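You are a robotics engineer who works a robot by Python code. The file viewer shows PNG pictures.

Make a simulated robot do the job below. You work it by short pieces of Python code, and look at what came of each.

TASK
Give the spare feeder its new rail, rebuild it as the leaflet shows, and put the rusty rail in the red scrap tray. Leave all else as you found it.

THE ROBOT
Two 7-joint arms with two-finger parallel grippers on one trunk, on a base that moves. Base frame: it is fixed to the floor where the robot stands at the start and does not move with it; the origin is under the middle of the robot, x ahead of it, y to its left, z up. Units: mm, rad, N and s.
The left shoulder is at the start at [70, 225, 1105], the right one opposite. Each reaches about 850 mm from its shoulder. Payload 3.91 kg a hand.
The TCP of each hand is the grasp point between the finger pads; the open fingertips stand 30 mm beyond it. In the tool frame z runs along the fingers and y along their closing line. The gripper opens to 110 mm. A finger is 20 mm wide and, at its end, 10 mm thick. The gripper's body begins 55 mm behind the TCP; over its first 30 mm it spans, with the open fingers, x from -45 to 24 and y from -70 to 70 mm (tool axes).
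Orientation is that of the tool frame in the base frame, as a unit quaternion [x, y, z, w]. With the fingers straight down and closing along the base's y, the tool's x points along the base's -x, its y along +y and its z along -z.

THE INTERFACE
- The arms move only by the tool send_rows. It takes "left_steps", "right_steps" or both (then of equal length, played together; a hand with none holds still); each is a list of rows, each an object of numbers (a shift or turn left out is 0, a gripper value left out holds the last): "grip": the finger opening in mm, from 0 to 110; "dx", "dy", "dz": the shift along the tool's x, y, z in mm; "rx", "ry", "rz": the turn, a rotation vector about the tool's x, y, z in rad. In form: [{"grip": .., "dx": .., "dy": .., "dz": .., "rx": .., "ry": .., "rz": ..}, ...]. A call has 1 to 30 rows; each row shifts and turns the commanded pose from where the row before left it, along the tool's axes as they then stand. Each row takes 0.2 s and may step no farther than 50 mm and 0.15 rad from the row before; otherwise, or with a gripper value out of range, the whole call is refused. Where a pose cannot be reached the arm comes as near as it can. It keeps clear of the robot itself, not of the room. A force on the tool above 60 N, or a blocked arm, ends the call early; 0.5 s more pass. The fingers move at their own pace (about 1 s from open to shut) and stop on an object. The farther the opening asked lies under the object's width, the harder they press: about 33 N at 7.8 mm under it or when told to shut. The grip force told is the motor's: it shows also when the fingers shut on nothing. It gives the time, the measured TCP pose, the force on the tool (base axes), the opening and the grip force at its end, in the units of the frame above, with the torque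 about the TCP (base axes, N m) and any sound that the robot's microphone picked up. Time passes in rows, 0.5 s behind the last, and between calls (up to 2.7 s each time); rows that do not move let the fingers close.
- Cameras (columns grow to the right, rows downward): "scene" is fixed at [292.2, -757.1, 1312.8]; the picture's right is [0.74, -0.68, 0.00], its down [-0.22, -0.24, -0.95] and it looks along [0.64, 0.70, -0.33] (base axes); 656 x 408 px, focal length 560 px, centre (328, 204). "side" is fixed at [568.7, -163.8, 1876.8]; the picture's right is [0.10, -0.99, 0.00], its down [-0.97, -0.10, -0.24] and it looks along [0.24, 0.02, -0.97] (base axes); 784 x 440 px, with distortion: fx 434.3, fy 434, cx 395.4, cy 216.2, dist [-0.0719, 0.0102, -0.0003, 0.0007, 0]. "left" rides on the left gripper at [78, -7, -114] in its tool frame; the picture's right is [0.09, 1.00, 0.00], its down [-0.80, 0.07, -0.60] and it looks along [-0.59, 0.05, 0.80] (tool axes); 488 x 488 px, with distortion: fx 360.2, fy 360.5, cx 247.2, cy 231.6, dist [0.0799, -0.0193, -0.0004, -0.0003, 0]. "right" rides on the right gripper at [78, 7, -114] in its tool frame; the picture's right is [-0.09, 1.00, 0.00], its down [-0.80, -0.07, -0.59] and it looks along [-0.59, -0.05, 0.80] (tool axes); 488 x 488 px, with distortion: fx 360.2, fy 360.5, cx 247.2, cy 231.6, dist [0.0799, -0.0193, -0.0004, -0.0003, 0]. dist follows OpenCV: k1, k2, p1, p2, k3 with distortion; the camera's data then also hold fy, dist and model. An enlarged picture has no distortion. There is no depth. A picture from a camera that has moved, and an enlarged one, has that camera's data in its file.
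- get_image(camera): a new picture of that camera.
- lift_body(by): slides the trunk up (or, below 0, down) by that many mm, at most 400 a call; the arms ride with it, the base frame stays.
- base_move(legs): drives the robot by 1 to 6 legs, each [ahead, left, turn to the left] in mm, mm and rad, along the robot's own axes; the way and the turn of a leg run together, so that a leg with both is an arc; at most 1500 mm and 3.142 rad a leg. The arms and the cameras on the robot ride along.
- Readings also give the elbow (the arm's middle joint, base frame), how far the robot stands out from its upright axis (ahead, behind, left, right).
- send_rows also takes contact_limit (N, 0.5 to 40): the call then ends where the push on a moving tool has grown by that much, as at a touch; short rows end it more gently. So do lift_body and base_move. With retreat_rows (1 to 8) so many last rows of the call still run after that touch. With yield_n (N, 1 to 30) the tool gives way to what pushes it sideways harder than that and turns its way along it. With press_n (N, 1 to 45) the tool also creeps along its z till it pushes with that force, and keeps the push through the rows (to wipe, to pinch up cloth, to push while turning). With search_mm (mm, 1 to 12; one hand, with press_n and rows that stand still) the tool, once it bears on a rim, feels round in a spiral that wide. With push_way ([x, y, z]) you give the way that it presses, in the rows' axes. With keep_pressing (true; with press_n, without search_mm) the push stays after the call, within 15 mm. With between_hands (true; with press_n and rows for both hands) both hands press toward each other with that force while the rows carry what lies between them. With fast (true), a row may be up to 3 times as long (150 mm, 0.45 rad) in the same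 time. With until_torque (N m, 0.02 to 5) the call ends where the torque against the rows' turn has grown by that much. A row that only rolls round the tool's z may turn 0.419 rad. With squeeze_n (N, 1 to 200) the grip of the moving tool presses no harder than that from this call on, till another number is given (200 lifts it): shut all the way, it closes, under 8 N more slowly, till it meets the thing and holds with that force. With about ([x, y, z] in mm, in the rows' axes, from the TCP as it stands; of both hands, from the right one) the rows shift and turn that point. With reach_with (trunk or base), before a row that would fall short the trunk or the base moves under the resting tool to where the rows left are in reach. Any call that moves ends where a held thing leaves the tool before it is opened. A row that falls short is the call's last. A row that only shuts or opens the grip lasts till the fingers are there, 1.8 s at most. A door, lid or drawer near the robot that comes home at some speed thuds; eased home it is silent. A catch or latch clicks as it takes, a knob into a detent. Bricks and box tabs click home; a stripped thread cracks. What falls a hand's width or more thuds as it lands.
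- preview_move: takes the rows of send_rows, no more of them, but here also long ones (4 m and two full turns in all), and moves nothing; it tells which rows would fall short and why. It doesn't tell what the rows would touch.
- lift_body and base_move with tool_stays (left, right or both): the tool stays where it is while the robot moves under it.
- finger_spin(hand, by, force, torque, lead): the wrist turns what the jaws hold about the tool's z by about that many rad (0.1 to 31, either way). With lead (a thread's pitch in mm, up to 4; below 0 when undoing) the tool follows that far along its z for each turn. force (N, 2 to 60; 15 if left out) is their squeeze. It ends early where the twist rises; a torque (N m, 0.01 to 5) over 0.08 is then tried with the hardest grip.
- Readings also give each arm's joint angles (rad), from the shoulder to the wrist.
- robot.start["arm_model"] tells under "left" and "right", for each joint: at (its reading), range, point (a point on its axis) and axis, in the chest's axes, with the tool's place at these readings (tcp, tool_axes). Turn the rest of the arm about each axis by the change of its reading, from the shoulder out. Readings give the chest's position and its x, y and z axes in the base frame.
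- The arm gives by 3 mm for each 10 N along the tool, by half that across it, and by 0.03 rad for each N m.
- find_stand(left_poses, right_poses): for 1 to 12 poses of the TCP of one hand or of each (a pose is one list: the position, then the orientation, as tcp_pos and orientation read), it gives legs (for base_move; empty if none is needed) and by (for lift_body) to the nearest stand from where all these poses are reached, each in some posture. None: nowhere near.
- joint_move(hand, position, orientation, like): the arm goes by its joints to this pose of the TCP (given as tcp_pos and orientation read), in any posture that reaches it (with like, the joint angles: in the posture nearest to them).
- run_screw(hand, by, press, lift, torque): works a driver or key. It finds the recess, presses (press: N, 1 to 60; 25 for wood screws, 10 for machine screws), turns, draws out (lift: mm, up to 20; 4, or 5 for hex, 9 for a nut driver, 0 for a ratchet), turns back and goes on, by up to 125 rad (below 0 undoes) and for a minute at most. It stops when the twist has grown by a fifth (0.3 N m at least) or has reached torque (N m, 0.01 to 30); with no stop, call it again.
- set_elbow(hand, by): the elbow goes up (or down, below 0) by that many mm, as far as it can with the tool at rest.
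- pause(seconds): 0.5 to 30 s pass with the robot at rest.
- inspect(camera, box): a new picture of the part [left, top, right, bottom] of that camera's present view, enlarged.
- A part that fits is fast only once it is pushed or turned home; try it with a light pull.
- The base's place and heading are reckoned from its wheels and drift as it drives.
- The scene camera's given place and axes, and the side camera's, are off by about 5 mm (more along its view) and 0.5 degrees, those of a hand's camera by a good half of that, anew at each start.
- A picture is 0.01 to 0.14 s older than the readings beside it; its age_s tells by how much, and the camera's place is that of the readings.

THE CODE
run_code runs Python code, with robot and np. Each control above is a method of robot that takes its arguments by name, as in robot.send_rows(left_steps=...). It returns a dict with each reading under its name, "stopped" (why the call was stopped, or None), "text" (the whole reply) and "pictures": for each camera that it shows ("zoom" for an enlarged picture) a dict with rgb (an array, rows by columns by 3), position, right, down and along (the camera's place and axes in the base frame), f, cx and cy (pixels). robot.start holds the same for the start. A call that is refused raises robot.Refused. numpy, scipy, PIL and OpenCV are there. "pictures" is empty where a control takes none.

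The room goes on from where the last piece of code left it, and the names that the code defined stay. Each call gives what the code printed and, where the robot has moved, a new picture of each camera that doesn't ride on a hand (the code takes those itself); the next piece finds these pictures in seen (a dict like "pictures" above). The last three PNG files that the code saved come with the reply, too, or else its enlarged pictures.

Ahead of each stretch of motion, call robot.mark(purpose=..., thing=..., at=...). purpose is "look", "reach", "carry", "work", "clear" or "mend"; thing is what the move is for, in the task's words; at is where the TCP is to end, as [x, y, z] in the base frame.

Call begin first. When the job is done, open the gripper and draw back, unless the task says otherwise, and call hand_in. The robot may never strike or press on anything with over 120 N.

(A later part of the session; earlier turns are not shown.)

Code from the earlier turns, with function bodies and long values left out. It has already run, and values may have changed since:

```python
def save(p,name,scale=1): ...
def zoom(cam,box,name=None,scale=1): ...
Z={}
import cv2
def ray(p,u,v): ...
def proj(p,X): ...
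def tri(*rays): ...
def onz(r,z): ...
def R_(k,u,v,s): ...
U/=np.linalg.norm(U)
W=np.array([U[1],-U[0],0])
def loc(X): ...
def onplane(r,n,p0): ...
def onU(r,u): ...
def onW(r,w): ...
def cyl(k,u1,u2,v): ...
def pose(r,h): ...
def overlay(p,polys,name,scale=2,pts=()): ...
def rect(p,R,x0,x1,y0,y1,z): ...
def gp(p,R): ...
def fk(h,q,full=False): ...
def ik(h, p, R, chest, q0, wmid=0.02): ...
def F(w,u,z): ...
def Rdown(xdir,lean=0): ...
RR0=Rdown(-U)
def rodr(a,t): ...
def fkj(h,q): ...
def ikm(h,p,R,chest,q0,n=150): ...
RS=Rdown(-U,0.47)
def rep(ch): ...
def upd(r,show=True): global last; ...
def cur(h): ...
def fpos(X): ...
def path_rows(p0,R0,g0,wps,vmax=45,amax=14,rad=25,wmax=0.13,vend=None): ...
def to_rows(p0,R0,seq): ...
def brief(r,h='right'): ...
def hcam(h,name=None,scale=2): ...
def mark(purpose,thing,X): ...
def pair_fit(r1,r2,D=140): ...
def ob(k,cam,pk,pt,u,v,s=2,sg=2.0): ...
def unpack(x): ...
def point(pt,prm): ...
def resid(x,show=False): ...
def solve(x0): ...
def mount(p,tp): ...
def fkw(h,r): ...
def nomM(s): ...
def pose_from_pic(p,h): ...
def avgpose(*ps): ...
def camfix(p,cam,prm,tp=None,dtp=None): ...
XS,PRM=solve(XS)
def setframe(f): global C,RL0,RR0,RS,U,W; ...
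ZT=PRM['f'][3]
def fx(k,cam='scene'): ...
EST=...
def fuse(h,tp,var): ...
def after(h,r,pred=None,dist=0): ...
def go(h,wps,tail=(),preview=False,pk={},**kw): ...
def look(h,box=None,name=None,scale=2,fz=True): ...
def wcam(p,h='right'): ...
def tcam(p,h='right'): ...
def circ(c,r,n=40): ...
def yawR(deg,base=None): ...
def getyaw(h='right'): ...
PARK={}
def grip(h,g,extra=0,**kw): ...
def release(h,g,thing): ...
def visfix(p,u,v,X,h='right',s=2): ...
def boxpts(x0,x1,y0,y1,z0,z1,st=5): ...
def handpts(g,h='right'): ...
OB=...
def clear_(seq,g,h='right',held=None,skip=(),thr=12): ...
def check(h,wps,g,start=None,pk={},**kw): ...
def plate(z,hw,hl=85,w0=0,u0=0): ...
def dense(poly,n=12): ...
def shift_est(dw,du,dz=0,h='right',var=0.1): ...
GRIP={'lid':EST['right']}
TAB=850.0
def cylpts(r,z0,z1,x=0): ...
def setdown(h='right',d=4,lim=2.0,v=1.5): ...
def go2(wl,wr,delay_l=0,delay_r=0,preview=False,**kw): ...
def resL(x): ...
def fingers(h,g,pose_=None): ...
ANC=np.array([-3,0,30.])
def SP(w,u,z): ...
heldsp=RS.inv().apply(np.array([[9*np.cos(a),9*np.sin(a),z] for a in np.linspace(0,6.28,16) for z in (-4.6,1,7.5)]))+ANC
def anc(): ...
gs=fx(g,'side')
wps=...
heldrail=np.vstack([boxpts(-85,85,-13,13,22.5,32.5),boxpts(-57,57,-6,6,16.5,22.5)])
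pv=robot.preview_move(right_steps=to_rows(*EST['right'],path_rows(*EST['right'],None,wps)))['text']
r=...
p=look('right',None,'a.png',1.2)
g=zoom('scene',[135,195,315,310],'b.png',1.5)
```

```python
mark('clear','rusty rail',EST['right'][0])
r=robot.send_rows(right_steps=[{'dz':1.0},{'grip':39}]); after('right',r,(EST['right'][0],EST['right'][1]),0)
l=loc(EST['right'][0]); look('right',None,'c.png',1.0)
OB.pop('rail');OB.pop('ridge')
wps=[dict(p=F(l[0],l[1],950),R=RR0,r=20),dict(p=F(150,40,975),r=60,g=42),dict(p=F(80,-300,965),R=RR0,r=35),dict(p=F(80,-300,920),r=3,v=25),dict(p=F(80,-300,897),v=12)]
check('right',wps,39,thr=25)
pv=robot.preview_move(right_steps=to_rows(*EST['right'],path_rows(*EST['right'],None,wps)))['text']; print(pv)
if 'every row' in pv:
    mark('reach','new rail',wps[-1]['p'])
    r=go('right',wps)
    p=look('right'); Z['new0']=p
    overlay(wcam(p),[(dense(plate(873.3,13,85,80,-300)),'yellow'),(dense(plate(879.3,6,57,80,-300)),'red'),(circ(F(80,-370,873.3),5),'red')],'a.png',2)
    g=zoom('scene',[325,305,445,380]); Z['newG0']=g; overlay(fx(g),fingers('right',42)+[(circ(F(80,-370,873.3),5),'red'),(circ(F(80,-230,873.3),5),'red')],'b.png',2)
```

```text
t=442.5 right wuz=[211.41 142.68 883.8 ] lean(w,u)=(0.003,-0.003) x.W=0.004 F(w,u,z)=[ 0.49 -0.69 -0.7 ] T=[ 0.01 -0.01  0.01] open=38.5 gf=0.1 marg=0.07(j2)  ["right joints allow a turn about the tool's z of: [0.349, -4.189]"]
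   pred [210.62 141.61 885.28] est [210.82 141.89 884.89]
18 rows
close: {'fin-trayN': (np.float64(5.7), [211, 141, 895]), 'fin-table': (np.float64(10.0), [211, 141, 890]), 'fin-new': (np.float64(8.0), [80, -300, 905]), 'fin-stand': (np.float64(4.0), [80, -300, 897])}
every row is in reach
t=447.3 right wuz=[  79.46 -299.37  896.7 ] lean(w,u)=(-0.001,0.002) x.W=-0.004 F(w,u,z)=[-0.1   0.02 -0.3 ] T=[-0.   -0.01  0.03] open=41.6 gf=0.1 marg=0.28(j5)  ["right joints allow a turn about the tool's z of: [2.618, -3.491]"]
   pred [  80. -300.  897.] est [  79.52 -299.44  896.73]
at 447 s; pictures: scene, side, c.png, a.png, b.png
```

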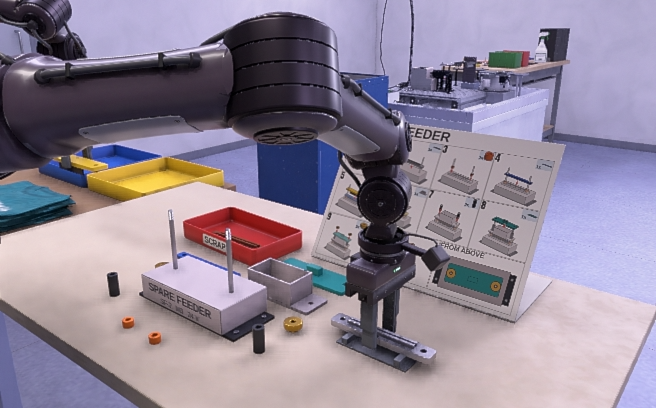

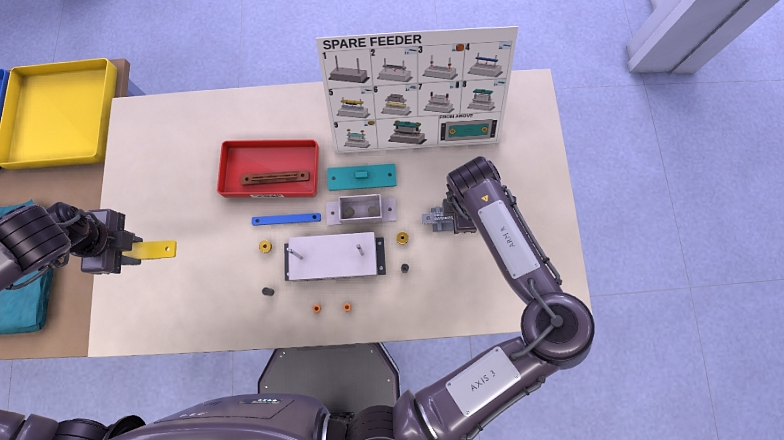

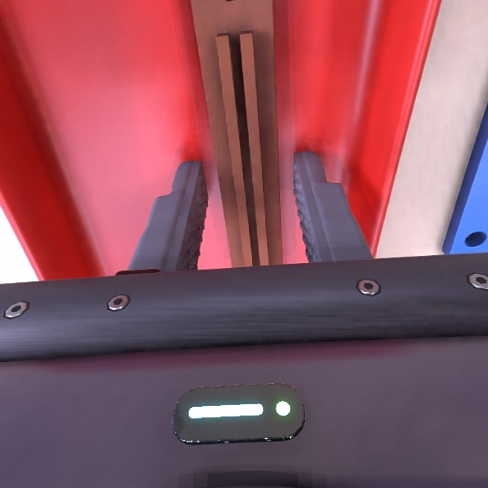

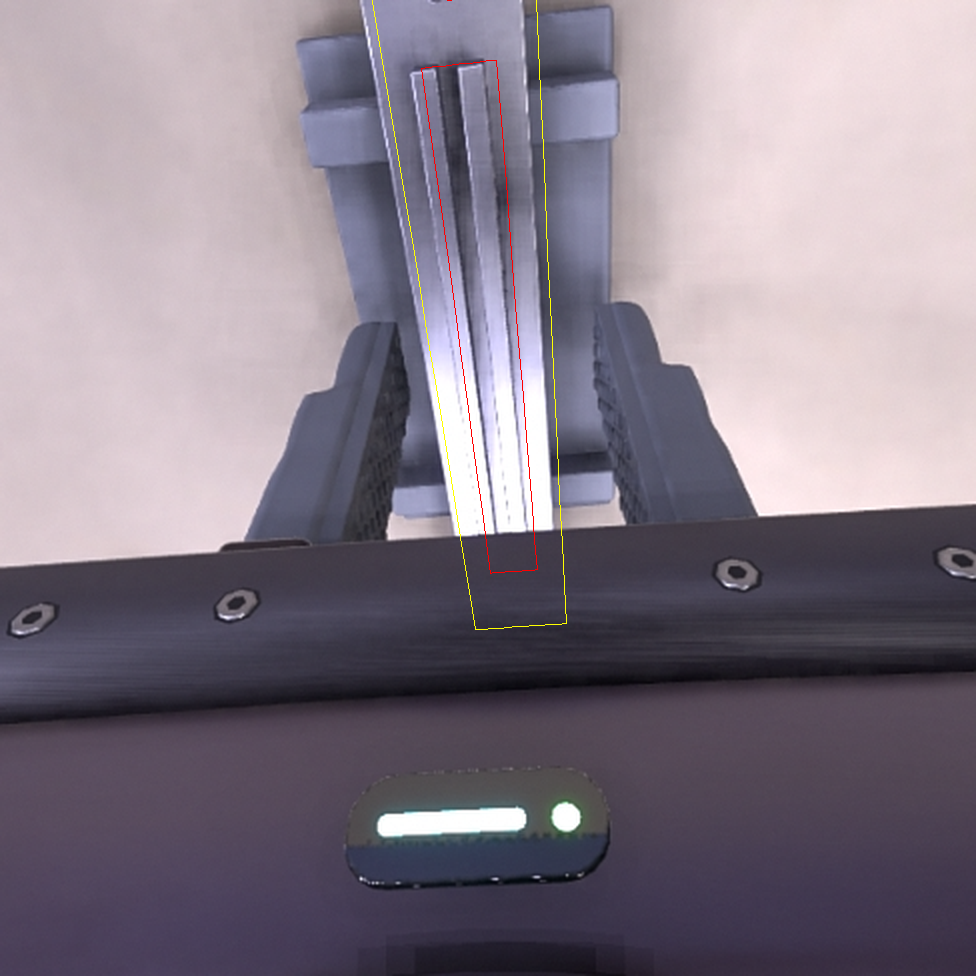

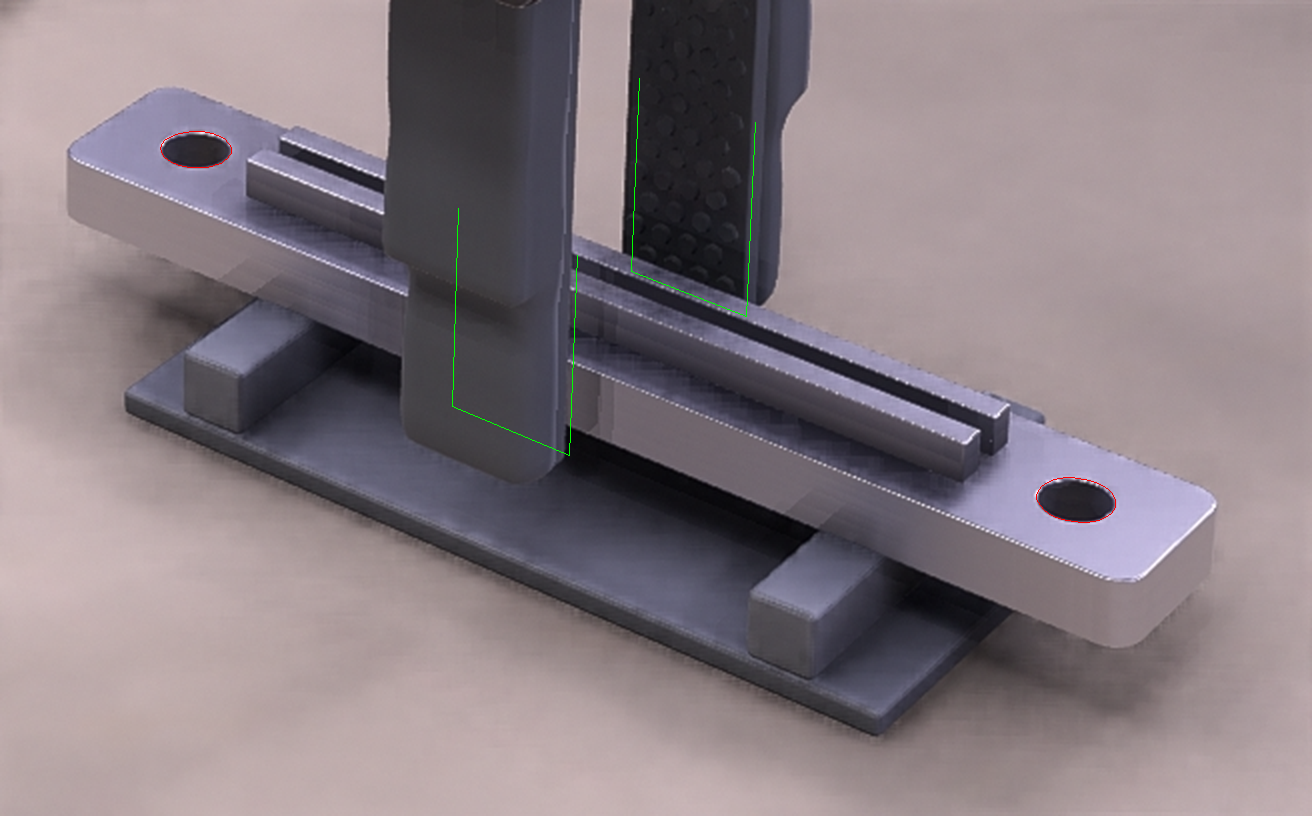

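```python
shift_est(-1.6,0.0,-0.2)
r=go('right',[dict(p=F(80,-300,895.9),R=RR0,g=33,v=5)],tail=[{'grip':0},{}],squeeze_n=33); GRIP['new']=EST['right']
p=look('right'); Z['new1']=p
overlay(wcam(p),[(dense(plate(873.3,13,85,80,-300)),'yellow'),(dense(plate(879.3,6,57,80,-300)),'red')],'c.png',2)
wps=[dict(p=F(80,-300,945),R=RR0,v=25,r=25),dict(p=F(72,-110,1040),r=60),dict(p=F(40,-15,1064),r=25),dict(p=F(0,0,1064),r=12),dict(p=F(0,0,1046),v=10)]
check('right',wps,26,held=heldrail,skip=('new','stand'),thr=25)
pv=robot.preview_move(right_steps=to_rows(*EST['right'],path_rows(*EST['right'],None,wps)))['text']; print(pv)
if 'every row' in pv and np.linalg.norm(r['right_wrist_force'])<5 and 24<r['right_gripper_width']<27:
    mark('carry','new rail',F(0,0,932))
    r=go('right',wps)
    p=look('right'); Z['new2']=p
    overlay(wcam(p),[(circ(F(0,-70,ZT),3),'red'),(dense(plate(EST['right'][0][2]-22.6,13)),'yellow')],'a.png',2)
    g=zoom('scene',[150,180,258,248]); Z['newG2']=g; save(g,'b.png',2)
```

```text
t=448.2 right wuz=[  80.66 -299.48  897.4 ] lean(w,u)=(0.002,0.001) x.W=0.001 F(w,u,z)=[ 0.5 -1.2  0.5] T=[ 0.15  0.07 -0.06] open=25.5 gf=33.0 marg=0.29(j5)  ["right joints allow a turn about the tool's z of: [2.618, -3.491]"]
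   pred [  80.  -300.   895.9] est [  80.1  -299.92  896.14]
14 rows
close: {'fin-table': (np.float64(21.4), [80, -300, 901]), 'held-table': (np.float64(18.9), [80, -300, 901]), 'held-postR': (np.float64(7.0), [0, 0, 1046]), 'held-postL': (np.float64(7.0), [0, 0, 1046])}
every row is in reach
t=452.0 right wuz=[   1.1    -0.31 1045.7 ] lean(w,u)=(-0.003,-0.005) x.W=0.001 F(w,u,z)=[-0.1   0.02 -3.4 ] T=[ 0.01  0.01 -0.02] open=25.5 gf=33.0 marg=0.27(j5)  ["right joints allow a turn about the tool's z of: [1.571, -4.538]"]
   pred [   0.    0. 1046.] est [   0.9    -0.26 1045.76]
at 452 s; pictures: scene, side, c.png, a.png, b.png
```

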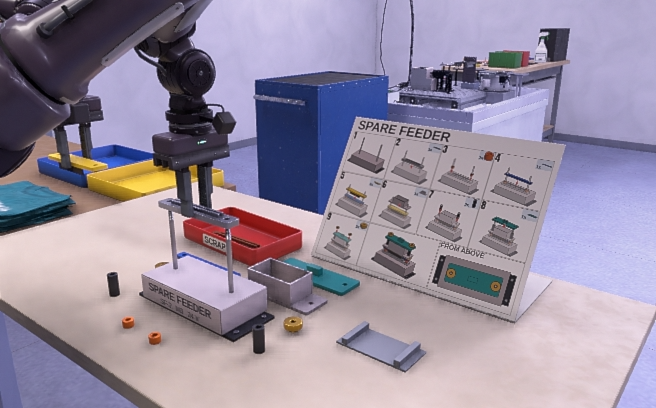

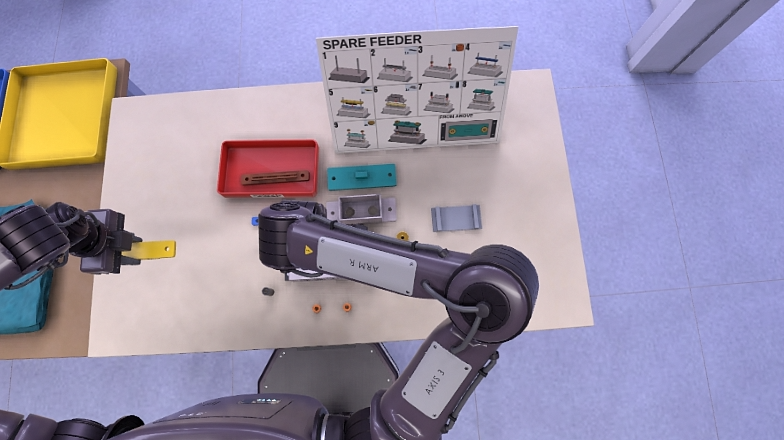

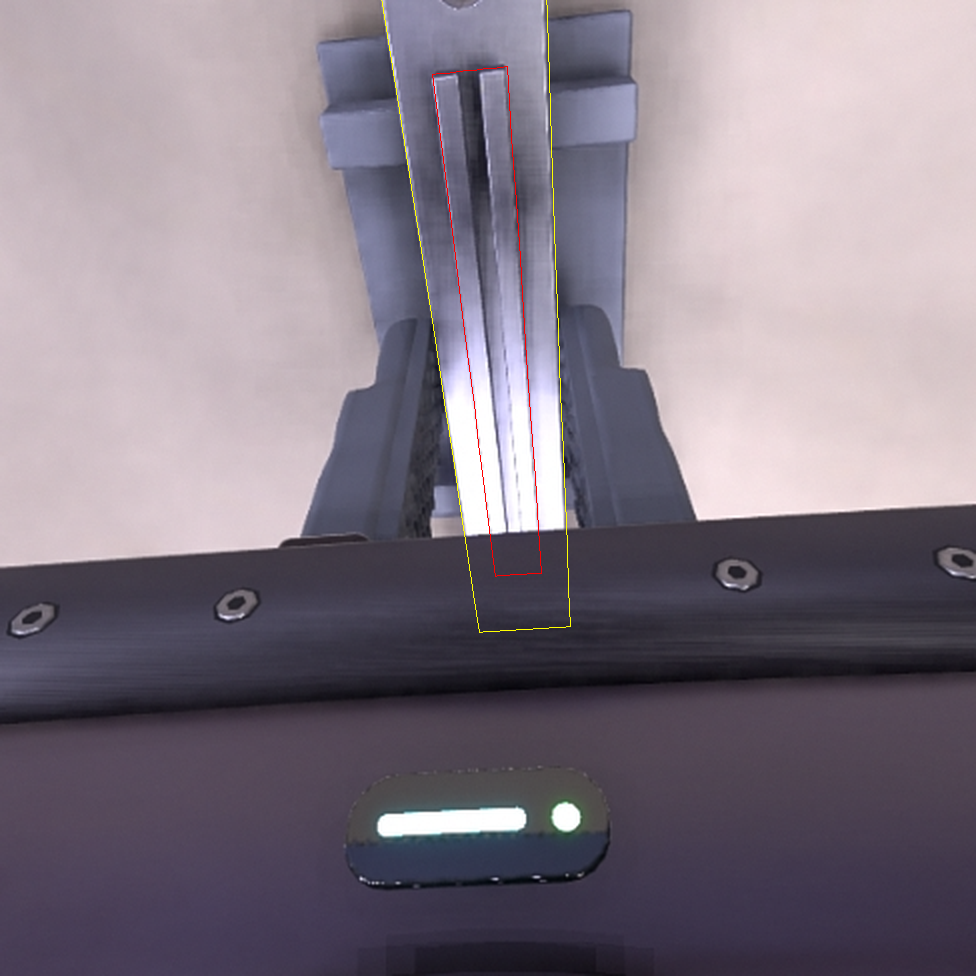

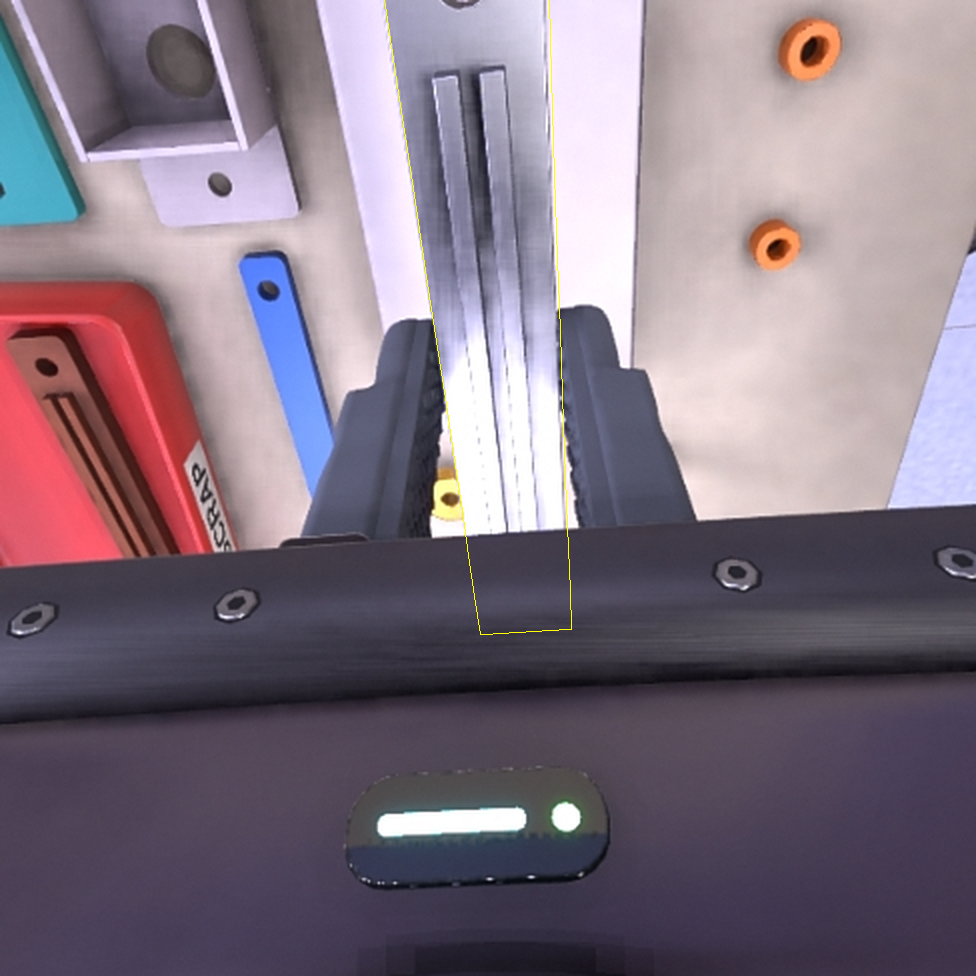

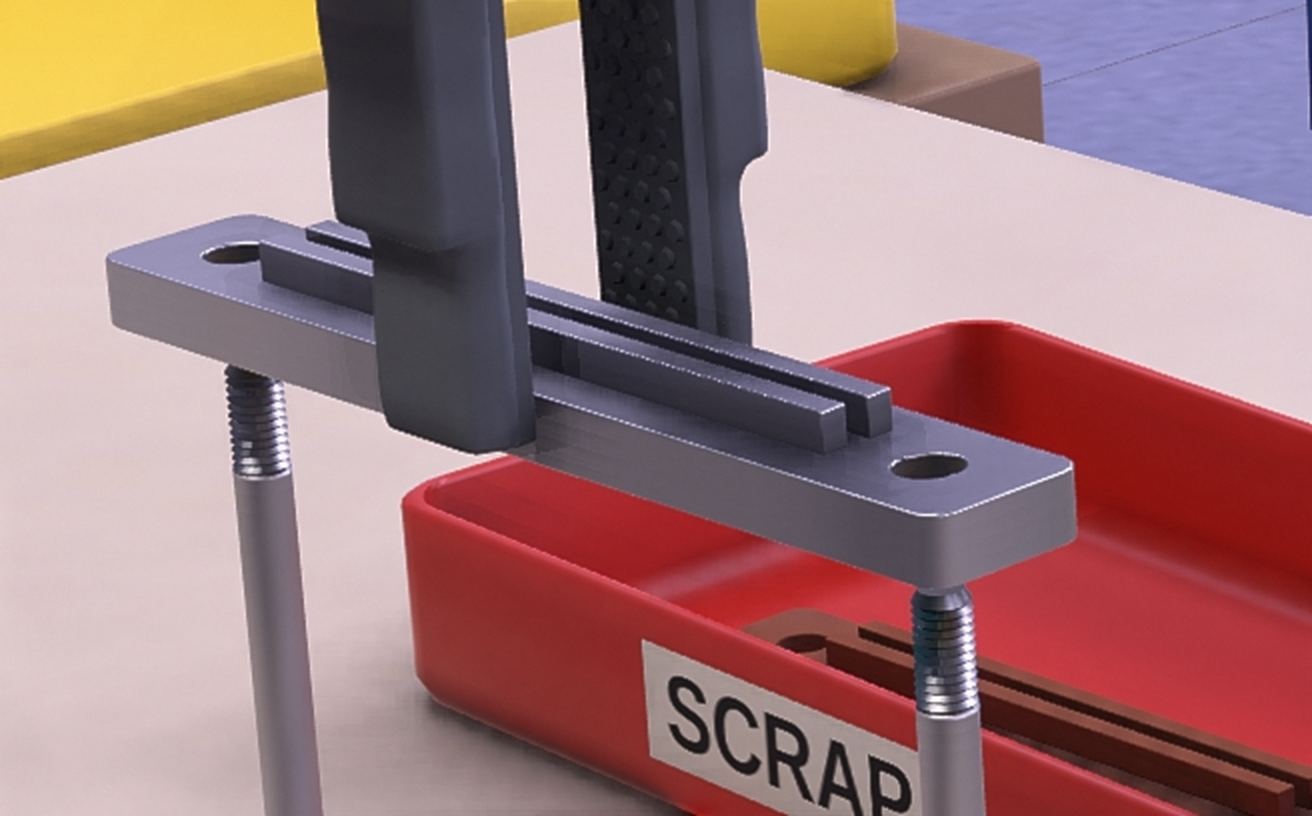

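```python
def holes(g,pR,pL,z):
    q=fx(g); out=[]
    for (u,v),uu in((pR,-70),(pL,70)):
        if u is None: continue
        r_=ray(q,u/2,v/2); X=onz(r_,z); d=X-F(0,uu,z); n=r_[1].copy();n[2]=0;n/=np.linalg.norm(n); s=np.array([n[1],-n[0],0])
        print('hole',uu,'dw,du',np.array([d@W,d@U]),'across view %.2f (dir w,u = %.2f,%.2f), along view %.2f (= dz %.2f)'%(d@s,s@W,s@U,d@n,(d@n)*-r_[1][2]/np.hypot(*r_[1][:2])))
holes(Z['newG2'],(929,465.5),(237,253),EST['right'][0][2]-22.6)
print(loc(EST['right'][0]))
def edges(p,pose_,vs,h='right',z=899.3,wn=(-50,50)):
    """find base-top edges near their predicted place, by gradient, and give their w"""
    q=camfix(p,h,PRM,pose_); im=cv2.GaussianBlur(p['rgb'].astype(float),(0,0),0.7); out=[]
    for w in wn:
        ws=[]
        for u in vs:
            W_=np.linspace(w-4,w+4,81); px=np.array([proj(q,F(a,u,z)) for a in W_])-0.5
            if px[:,1].min()<1 or px[:,1].max()>250: continue
            val=np.stack([cv2.remap(im[...,c].astype(np.float32),px[None,:,0].astype(np.float32),px[None,:,1].astype(np.float32),cv2.INTER_CUBIC)[0] for c in range(3)],1)
            gr=np.linalg.norm(np.gradient(val,axis=0),axis=1); ws.append(W_[np.argmax(np.convolve(gr,np.ones(5),'same'))])
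        out.append(np.array(ws))
    return out
print(edges(Z['rail1'],GRIP['rail'],[-55,-40,-25,-10,0]))
print(edges(Z['new2'],EST['right'],[-55,-40,-25,-10,0,20,35]))
print(edges(Z['blue1'],GRIP['blue'],[-55,-40,-25,-10,0]))
```

```text
hole -70 dw,du [0.33 1.11] across view -0.48 (dir w,u = 0.75,-0.66), along view 1.06 (= dz 0.38)
hole 70 dw,du [-1.29 -0.82] across view -0.58 (dir w,u = 0.82,-0.58), along view -1.42 (= dz -0.45)
[   0.62    0.04 1045.21]
[array([-48.2, -48.1, -48.2, -48. , -48. ]), array([49.1, 49. , 48.9, 49. , 49. ])]
[array([-48.2, -48.4, -48.3, -48. , -48.3, -48.3]), array([49.2, 49. , 49.1, 49. , 49.1, 48.9, 48.8])]
[array([-48. , -47.9, -47.7, -47.7, -47.6]), array([49.8, 49.7, 49.9, 49.8, 49.8])]
at 452 s; pictures: none, as the robot has not moved
```

```python
shift_est(-0.45,0.0)
wps=[dict(p=F(0,-0.65,1041.5),R=RR0,v=3,r=1),dict(p=F(0,-0.65,1028),v=4,r=0.5),dict(p=F(0,-0.65,940),v=25,r=0.5),dict(p=F(0,-0.65,930.3),v=4)]
r=go('right',wps,contact_limit=7)
p=look('right'); Z['new3']=p
overlay(wcam(p),[(circ(F(0,-70,ZT),3),'red'),(dense(plate(909.3,13)),'yellow')],'a.png',1.5)
g=zoom('scene',[148,235,256,303],'b.png',2)
```

```text
t=457.3 right wuz=[  1.22   0.38 933.7 ] lean(w,u)=(0.002,0.001) x.W=0.001 F(w,u,z)=[0.22 0.67 1.7 ] T=[-0.22  0.12 -0.02] open=25.5 gf=33.1 marg=0.36(j3)  ["right joints allow a turn about the tool's z of: [1.571, -4.538]"]
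   pred [  0.    -0.65 930.3 ] est [  0.48  -0.24 931.65]
at 457 s; pictures: scene, side, a.png, b.png
```

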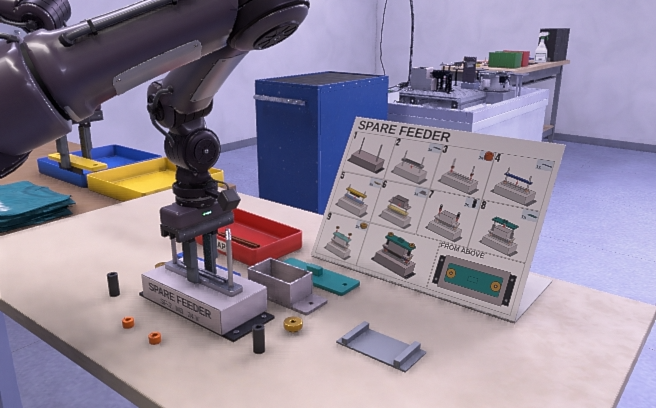

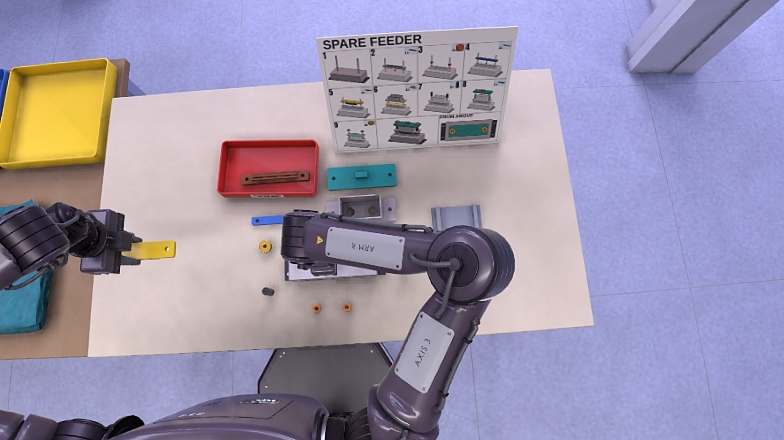

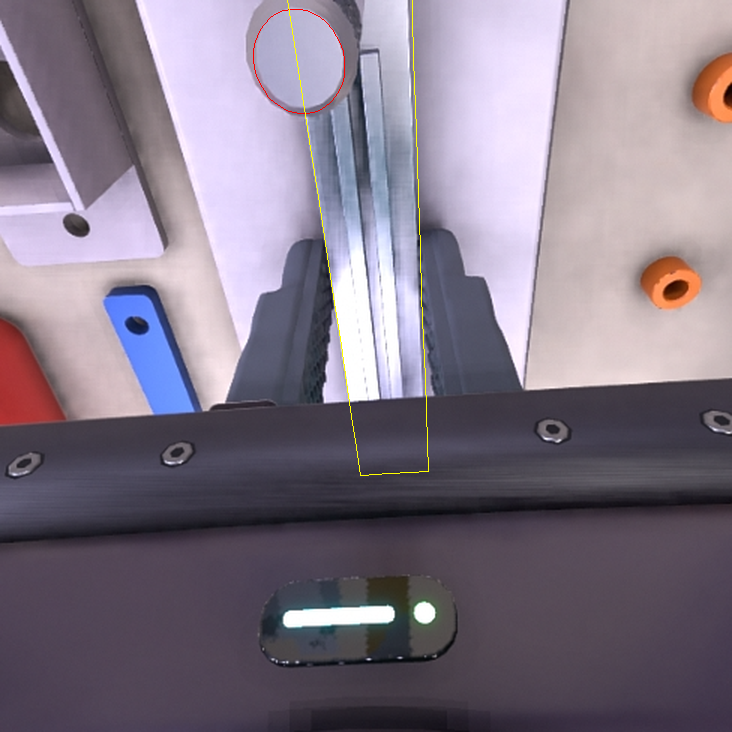

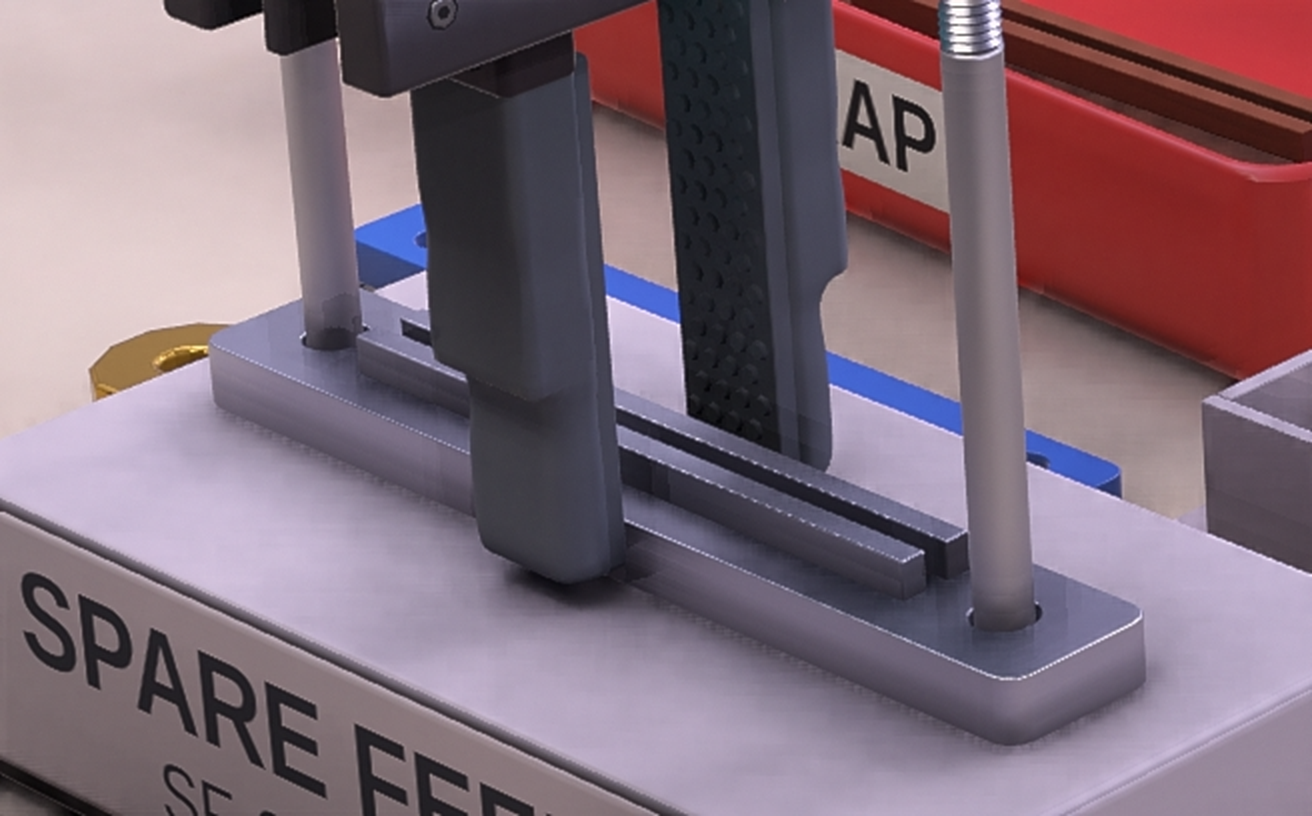

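```python
release('right',39,'new rail')
OB.pop('new'); OB['rail']=(-13,13,-85,85,900,909.5); OB['ridge']=(-6,6,-57,57,909,916)
def parkanc(k): return loc(PARK[k][0]+PARK[k][1].apply(ANC))
a=parkanc('spR'); print(a)
wps=[dict(p=F(0,0,1000),R=RR0,r=25,v=30),dict(p=F(-85,-3,1000),R=Rdown(-U,0.08),r=30,g=32),dict(p=SP(a[0],a[1],885),R=RS,r=10),dict(p=SP(a[0],a[1],857),v=12)]
check('right',wps,39,skip=('spRp',),thr=15)
pv=robot.preview_move(right_steps=to_rows(*EST['right'],path_rows(*EST['right'],None,wps)))['text']; print(pv)
def ring(p,sel):
    """centre of a coloured ring in an enlarged hand picture"""
    im=p['rgb'].astype(int); m=sel(im).astype(np.uint8); m=cv2.morphologyEx(m,cv2.MORPH_OPEN,np.ones((3,3),np.uint8))
    cs,_=cv2.findContours(m,cv2.RETR_EXTERNAL,cv2.CHAIN_APPROX_NONE); c=min([c for c in cs if cv2.contourArea(c)>2000],key=lambda c:np.linalg.norm(c[:,0].mean(0)-[243,190]))
    M=cv2.moments(cv2.convexHull(c)); return np.array([M['m10']/M['m00']+.5,M['m01']/M['m00']+.5]),np.sqrt(M['m00']/np.pi)
orange=lambda im:(im[...,0]-im[...,2]>55)&(im[...,0]-im[...,1]>40)
if 'every row' in pv:
    mark('reach','right orange spacer',SP(a[0],a[1],854.6))
    r=go('right',wps)
    p=look('right',[160,120,340,290]); Z['spR3']=p
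    overlay(wcam(p),[(circ(F(a[0],a[1],862),9),'red')],'a.png',1.5)
    c,rad=ring(p,orange); print(c,rad,loc(onz(ray(wcam(p),*c),861.5)), ring(Z['spRpark2'],orange), ring(Z['spRpark'],orange))
    g=zoom('scene',[148,235,256,303],'b.png',1.5)
```

```text
t=458.4 right wuz=[  2.05   1.65 931.5 ] lean(w,u)=(-0.001,0.002) x.W=0.001 F(w,u,z)=[-0.48 -1.03  0.2 ] T=[ 0.01  0.01 -0.01] open=39.7 gf=0.0 marg=0.36(j3)  ["right joints allow a turn about the tool's z of: [1.571, -4.538]"]
   pred [  0.53  -0.2  931.86] est [  0.91   0.26 931.77]
[-114.83  -25.53  854.4 ]
12 rows
close: {'fin-base': (np.float64(7.0), [0, 0, 936]), 'fin-rail': (np.float64(5.7), [0, 0, 936]), 'fin-ridge': (np.float64(12.7), [0, 0, 936]), 'fin-table': (np.float64(3.5), [-114, -14, 885])}
every row is in reach
t=461.2 right wuz=[-115.44  -13.7   884.2 ] lean(w,u)=(0.001,-0.454) x.W=-0.003 F(w,u,z)=[ 0.48  0.43 -1.  ] T=[ 0.    0.02 -0.01] open=31.7 gf=0.1 marg=0.25(j5)  ["right joints allow a turn about the tool's z of: [1.047, -3.316]"]
   pred [-114.83  -14.61  885.11] est [-115.11  -14.19  884.69]
[241.69 172.81] 55.45297697579914 [-115.24  -26.51  861.5 ] (array([242.55, 179.02]), np.float64(56.29752691488325)) (array([241.44, 178.36]), np.float64(55.2214515350757))
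at 461 s; pictures: scene, side, a.png, b.png
```

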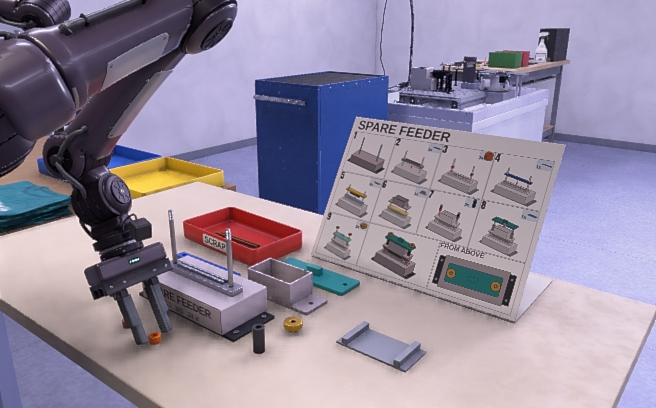

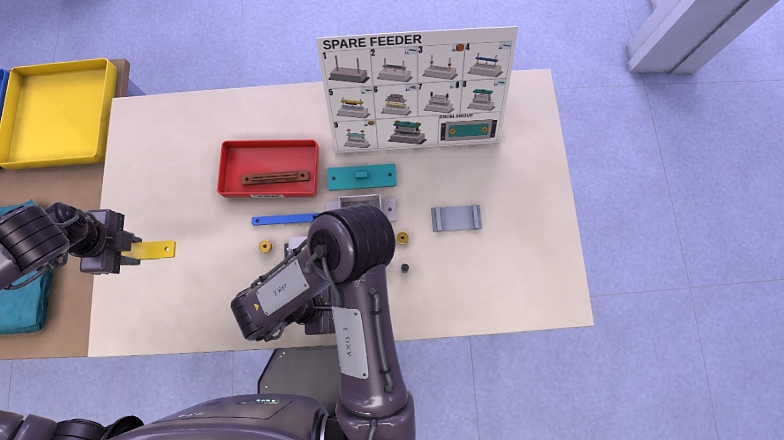

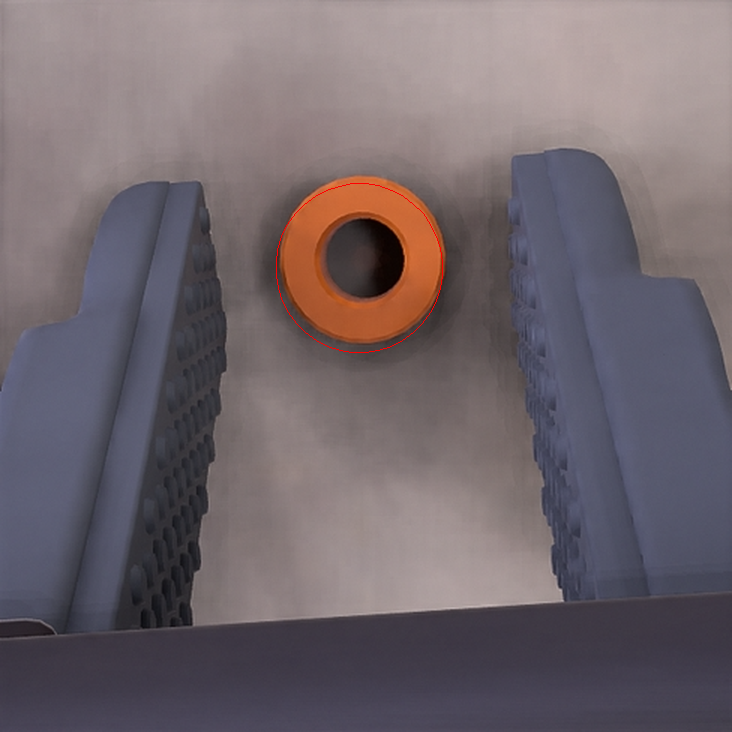

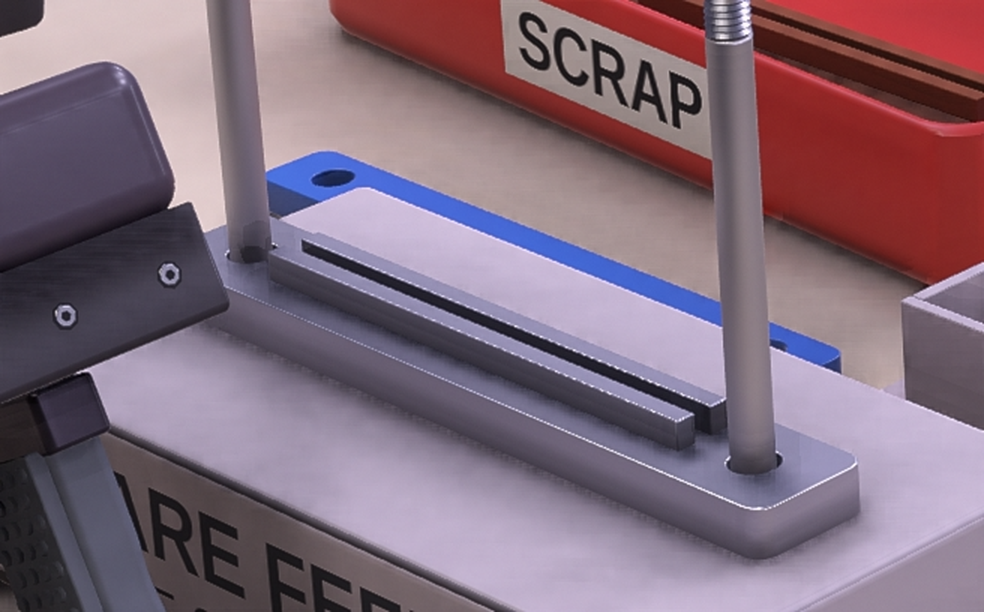

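```python
r=go('right',[dict(p=SP(-115.1,-26.2,854.8),R=RS,g=25,v=4)],tail=[{'grip':0},{}],squeeze_n=18)
p=look('right',[160,120,340,290]); Z['spR4']=p; print(ring(p,orange))
wps=[dict(p=SP(-115,-26,885),R=RS,v=25,r=15),dict(p=SP(-100,-35,1020),r=45),dict(p=SP(0,-70,1038),R=RS,r=16),dict(p=SP(0,-70,1015),v=10)]
check('right',wps,18,held=heldsp,skip=('spRp',))
pv=robot.preview_move(right_steps=to_rows(*EST['right'],path_rows(*EST['right'],None,wps)))['text']; print(pv)
if 'every row' in pv and np.linalg.norm(r['right_wrist_force'])<5 and 16<r['right_gripper_width']<18.5:
    mark('carry','right orange spacer',SP(0,-70,914))
    r=go('right',wps); OB.pop('spRp')
    p=look('right',[160,120,340,290]); Z['spR5']=p; print(ring(p,orange))
    p=look('right',[205,145,290,230]); Z['spR5b']=p
    overlay(wcam(p),[(circ(F(0,-70,ZT),3),'lime'),(circ(F(0,-70,anc()[2]+7.3),8.8),'red')],'a.png',2)
    g=zoom('scene',[195,195,265,245]); Z['spRG']=g; overlay(fx(g),[(circ(F(0,-70,anc()[2]-4.8),8.8),'red')],'b.png',2)
```

```text
t=462.6 right wuz=[-114.6   -14.15  883.  ] lean(w,u)=(-0.001,-0.455) x.W=-0.004 F(w,u,z)=[-0.29  0.66  1.2 ] T=[-0.01  0.   -0.01] open=17.1 gf=16.5 marg=0.25(j5)  ["right joints allow a turn about the tool's z of: [1.047, -3.316]"]
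   pred [-115.1   -15.29  882.91] est [-114.97  -14.99  882.93]
(array([241.69, 182.26]), np.float64(55.22289257711702))
11 rows
close: {'fin-table': (np.float64(6.3), [-114, -15, 887]), 'held-table': (np.float64(4.8), [-114, -15, 887]), 'fin-postR': (np.float64(7.6), [0, -59, 1043]), 'held-postR': (np.float64(5.1), [0, -59, 1043])}
every row is in reach
t=465.3 right wuz=[  -0.11  -58.85 1042.9 ] lean(w,u)=(0.002,-0.455) x.W=-0.003 F(w,u,z)=[-0.56 -0.92  0.3 ] T=[-0.   -0.01 -0.02] open=17.1 gf=15.9 marg=0.21(j5)  ["right joints allow a turn about the tool's z of: [1.571, -4.538]"]
   pred [   0.    -59.09 1043.11] est [  -0.07  -58.94 1042.98]
(array([241.44, 182.49]), np.float64(55.05258923337723))
at 465 s; pictures: scene, side, a.png, b.png
```

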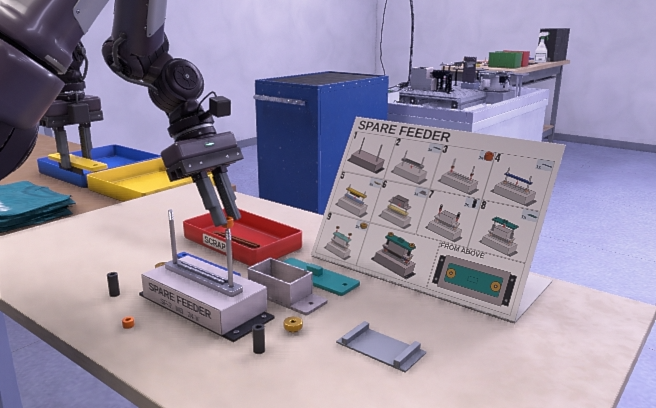

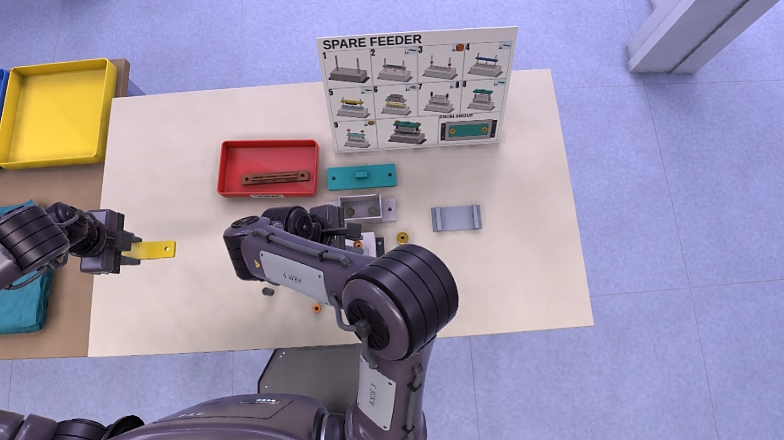

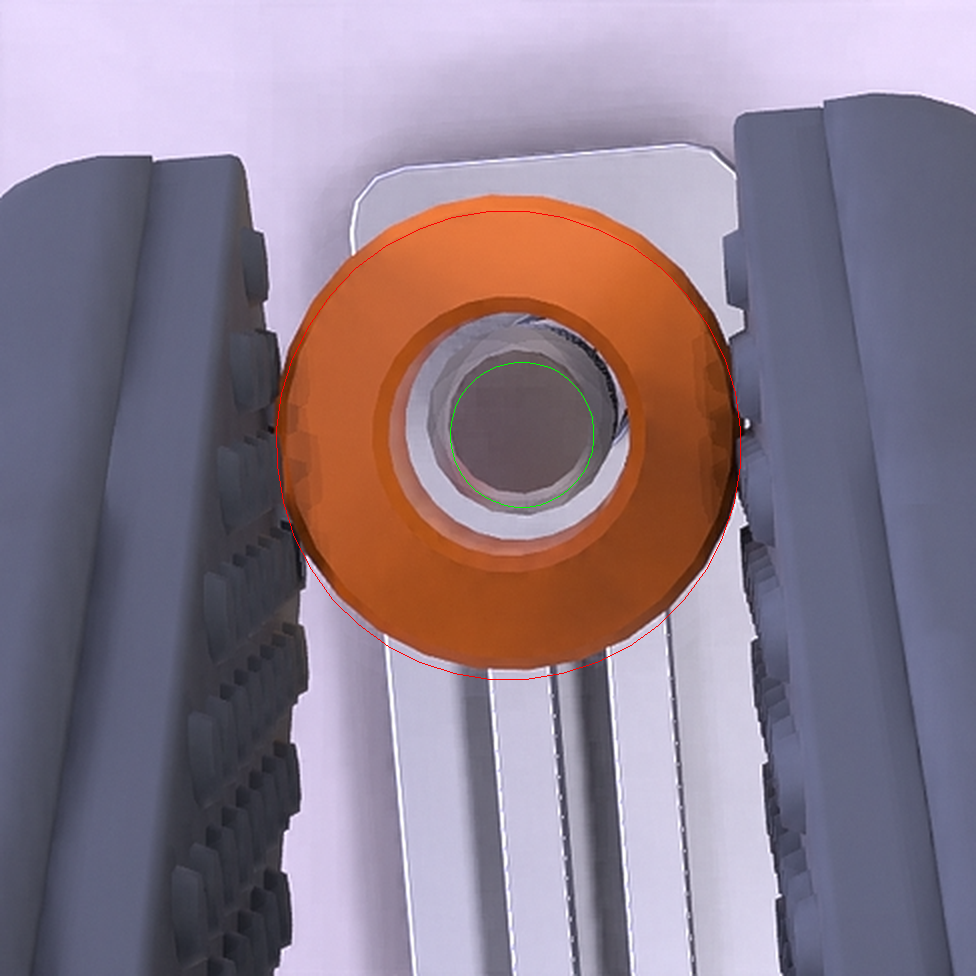

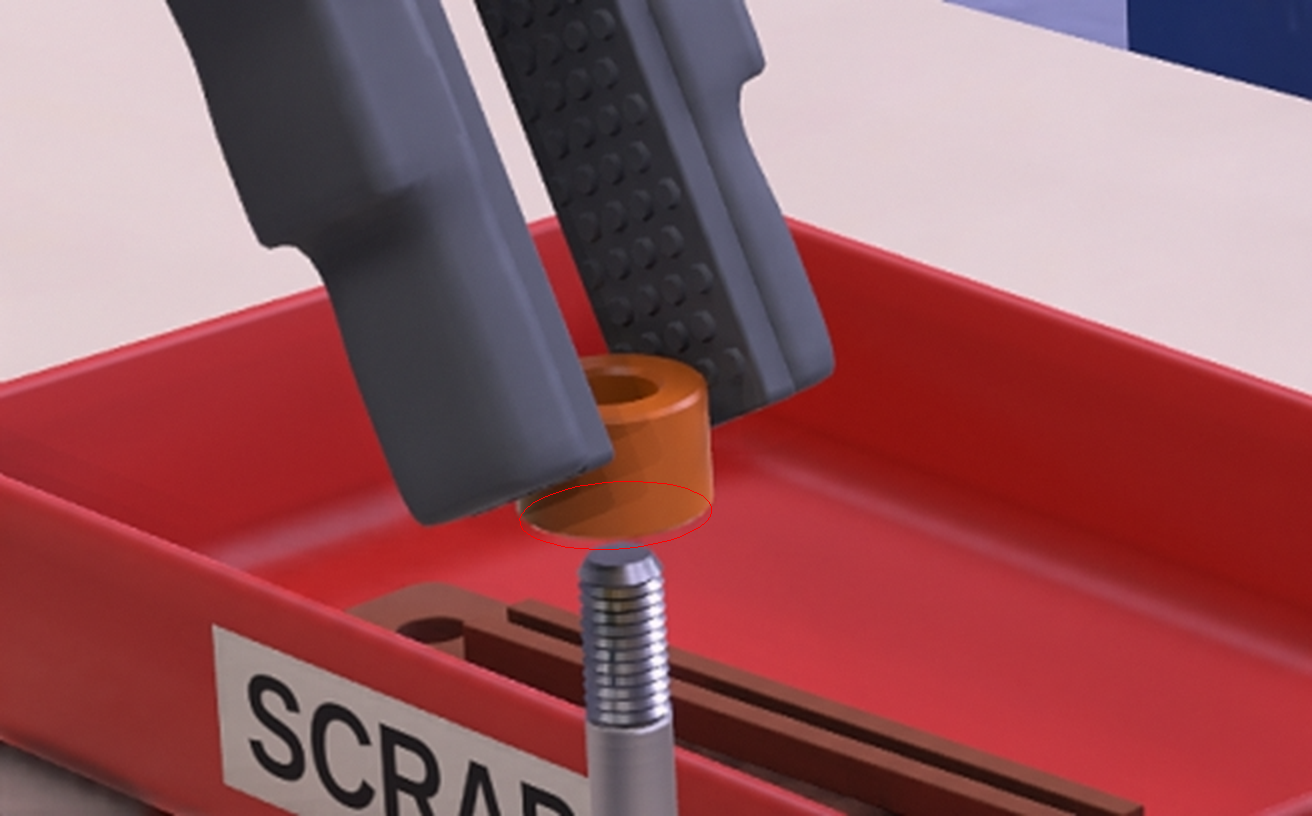

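```python
l=anc()
wps=[dict(p=SP(l[0],l[1],1003),R=RS,v=4,r=0.5),dict(p=SP(l[0],l[1],920),v=25,r=0.5),dict(p=SP(l[0],l[1],913.0),v=4)]
r=go('right',wps,contact_limit=4); print(anc())
p=look('right',[160,120,340,290]); print(ring(p,orange))
overlay(wcam(p),[(circ(F(0,-70,ZT),3),'red'),(circ(F(0,-70,921.4),9),'red')],'a.png',1.2)
g=zoom('scene',[200,255,270,305]); overlay(fx(g),[(circ(F(0,-70,909.3),8.8),'red')],'b.png',1.5)
```

```text
t=469.9 right wuz=[  0.92 -59.33 943.6 ] lean(w,u)=(-0.003,-0.452) x.W=0.001 F(w,u,z)=[ 0.15 -0.33  1.1 ] T=[-0.   -0.01  0.  ] open=17.1 gf=16.0 marg=0.16(j3)  ["right joints allow a turn about the tool's z of: [1.396, -4.538]"]
   pred [ -0.04 -59.68 941.11] est [  0.39 -59.52 942.22]
[  0.35 -70.43 914.11]
(array([247.71, 174.72]), np.float64(48.616972960661975))
at 470 s; pictures: scene, side, a.png, b.png
```

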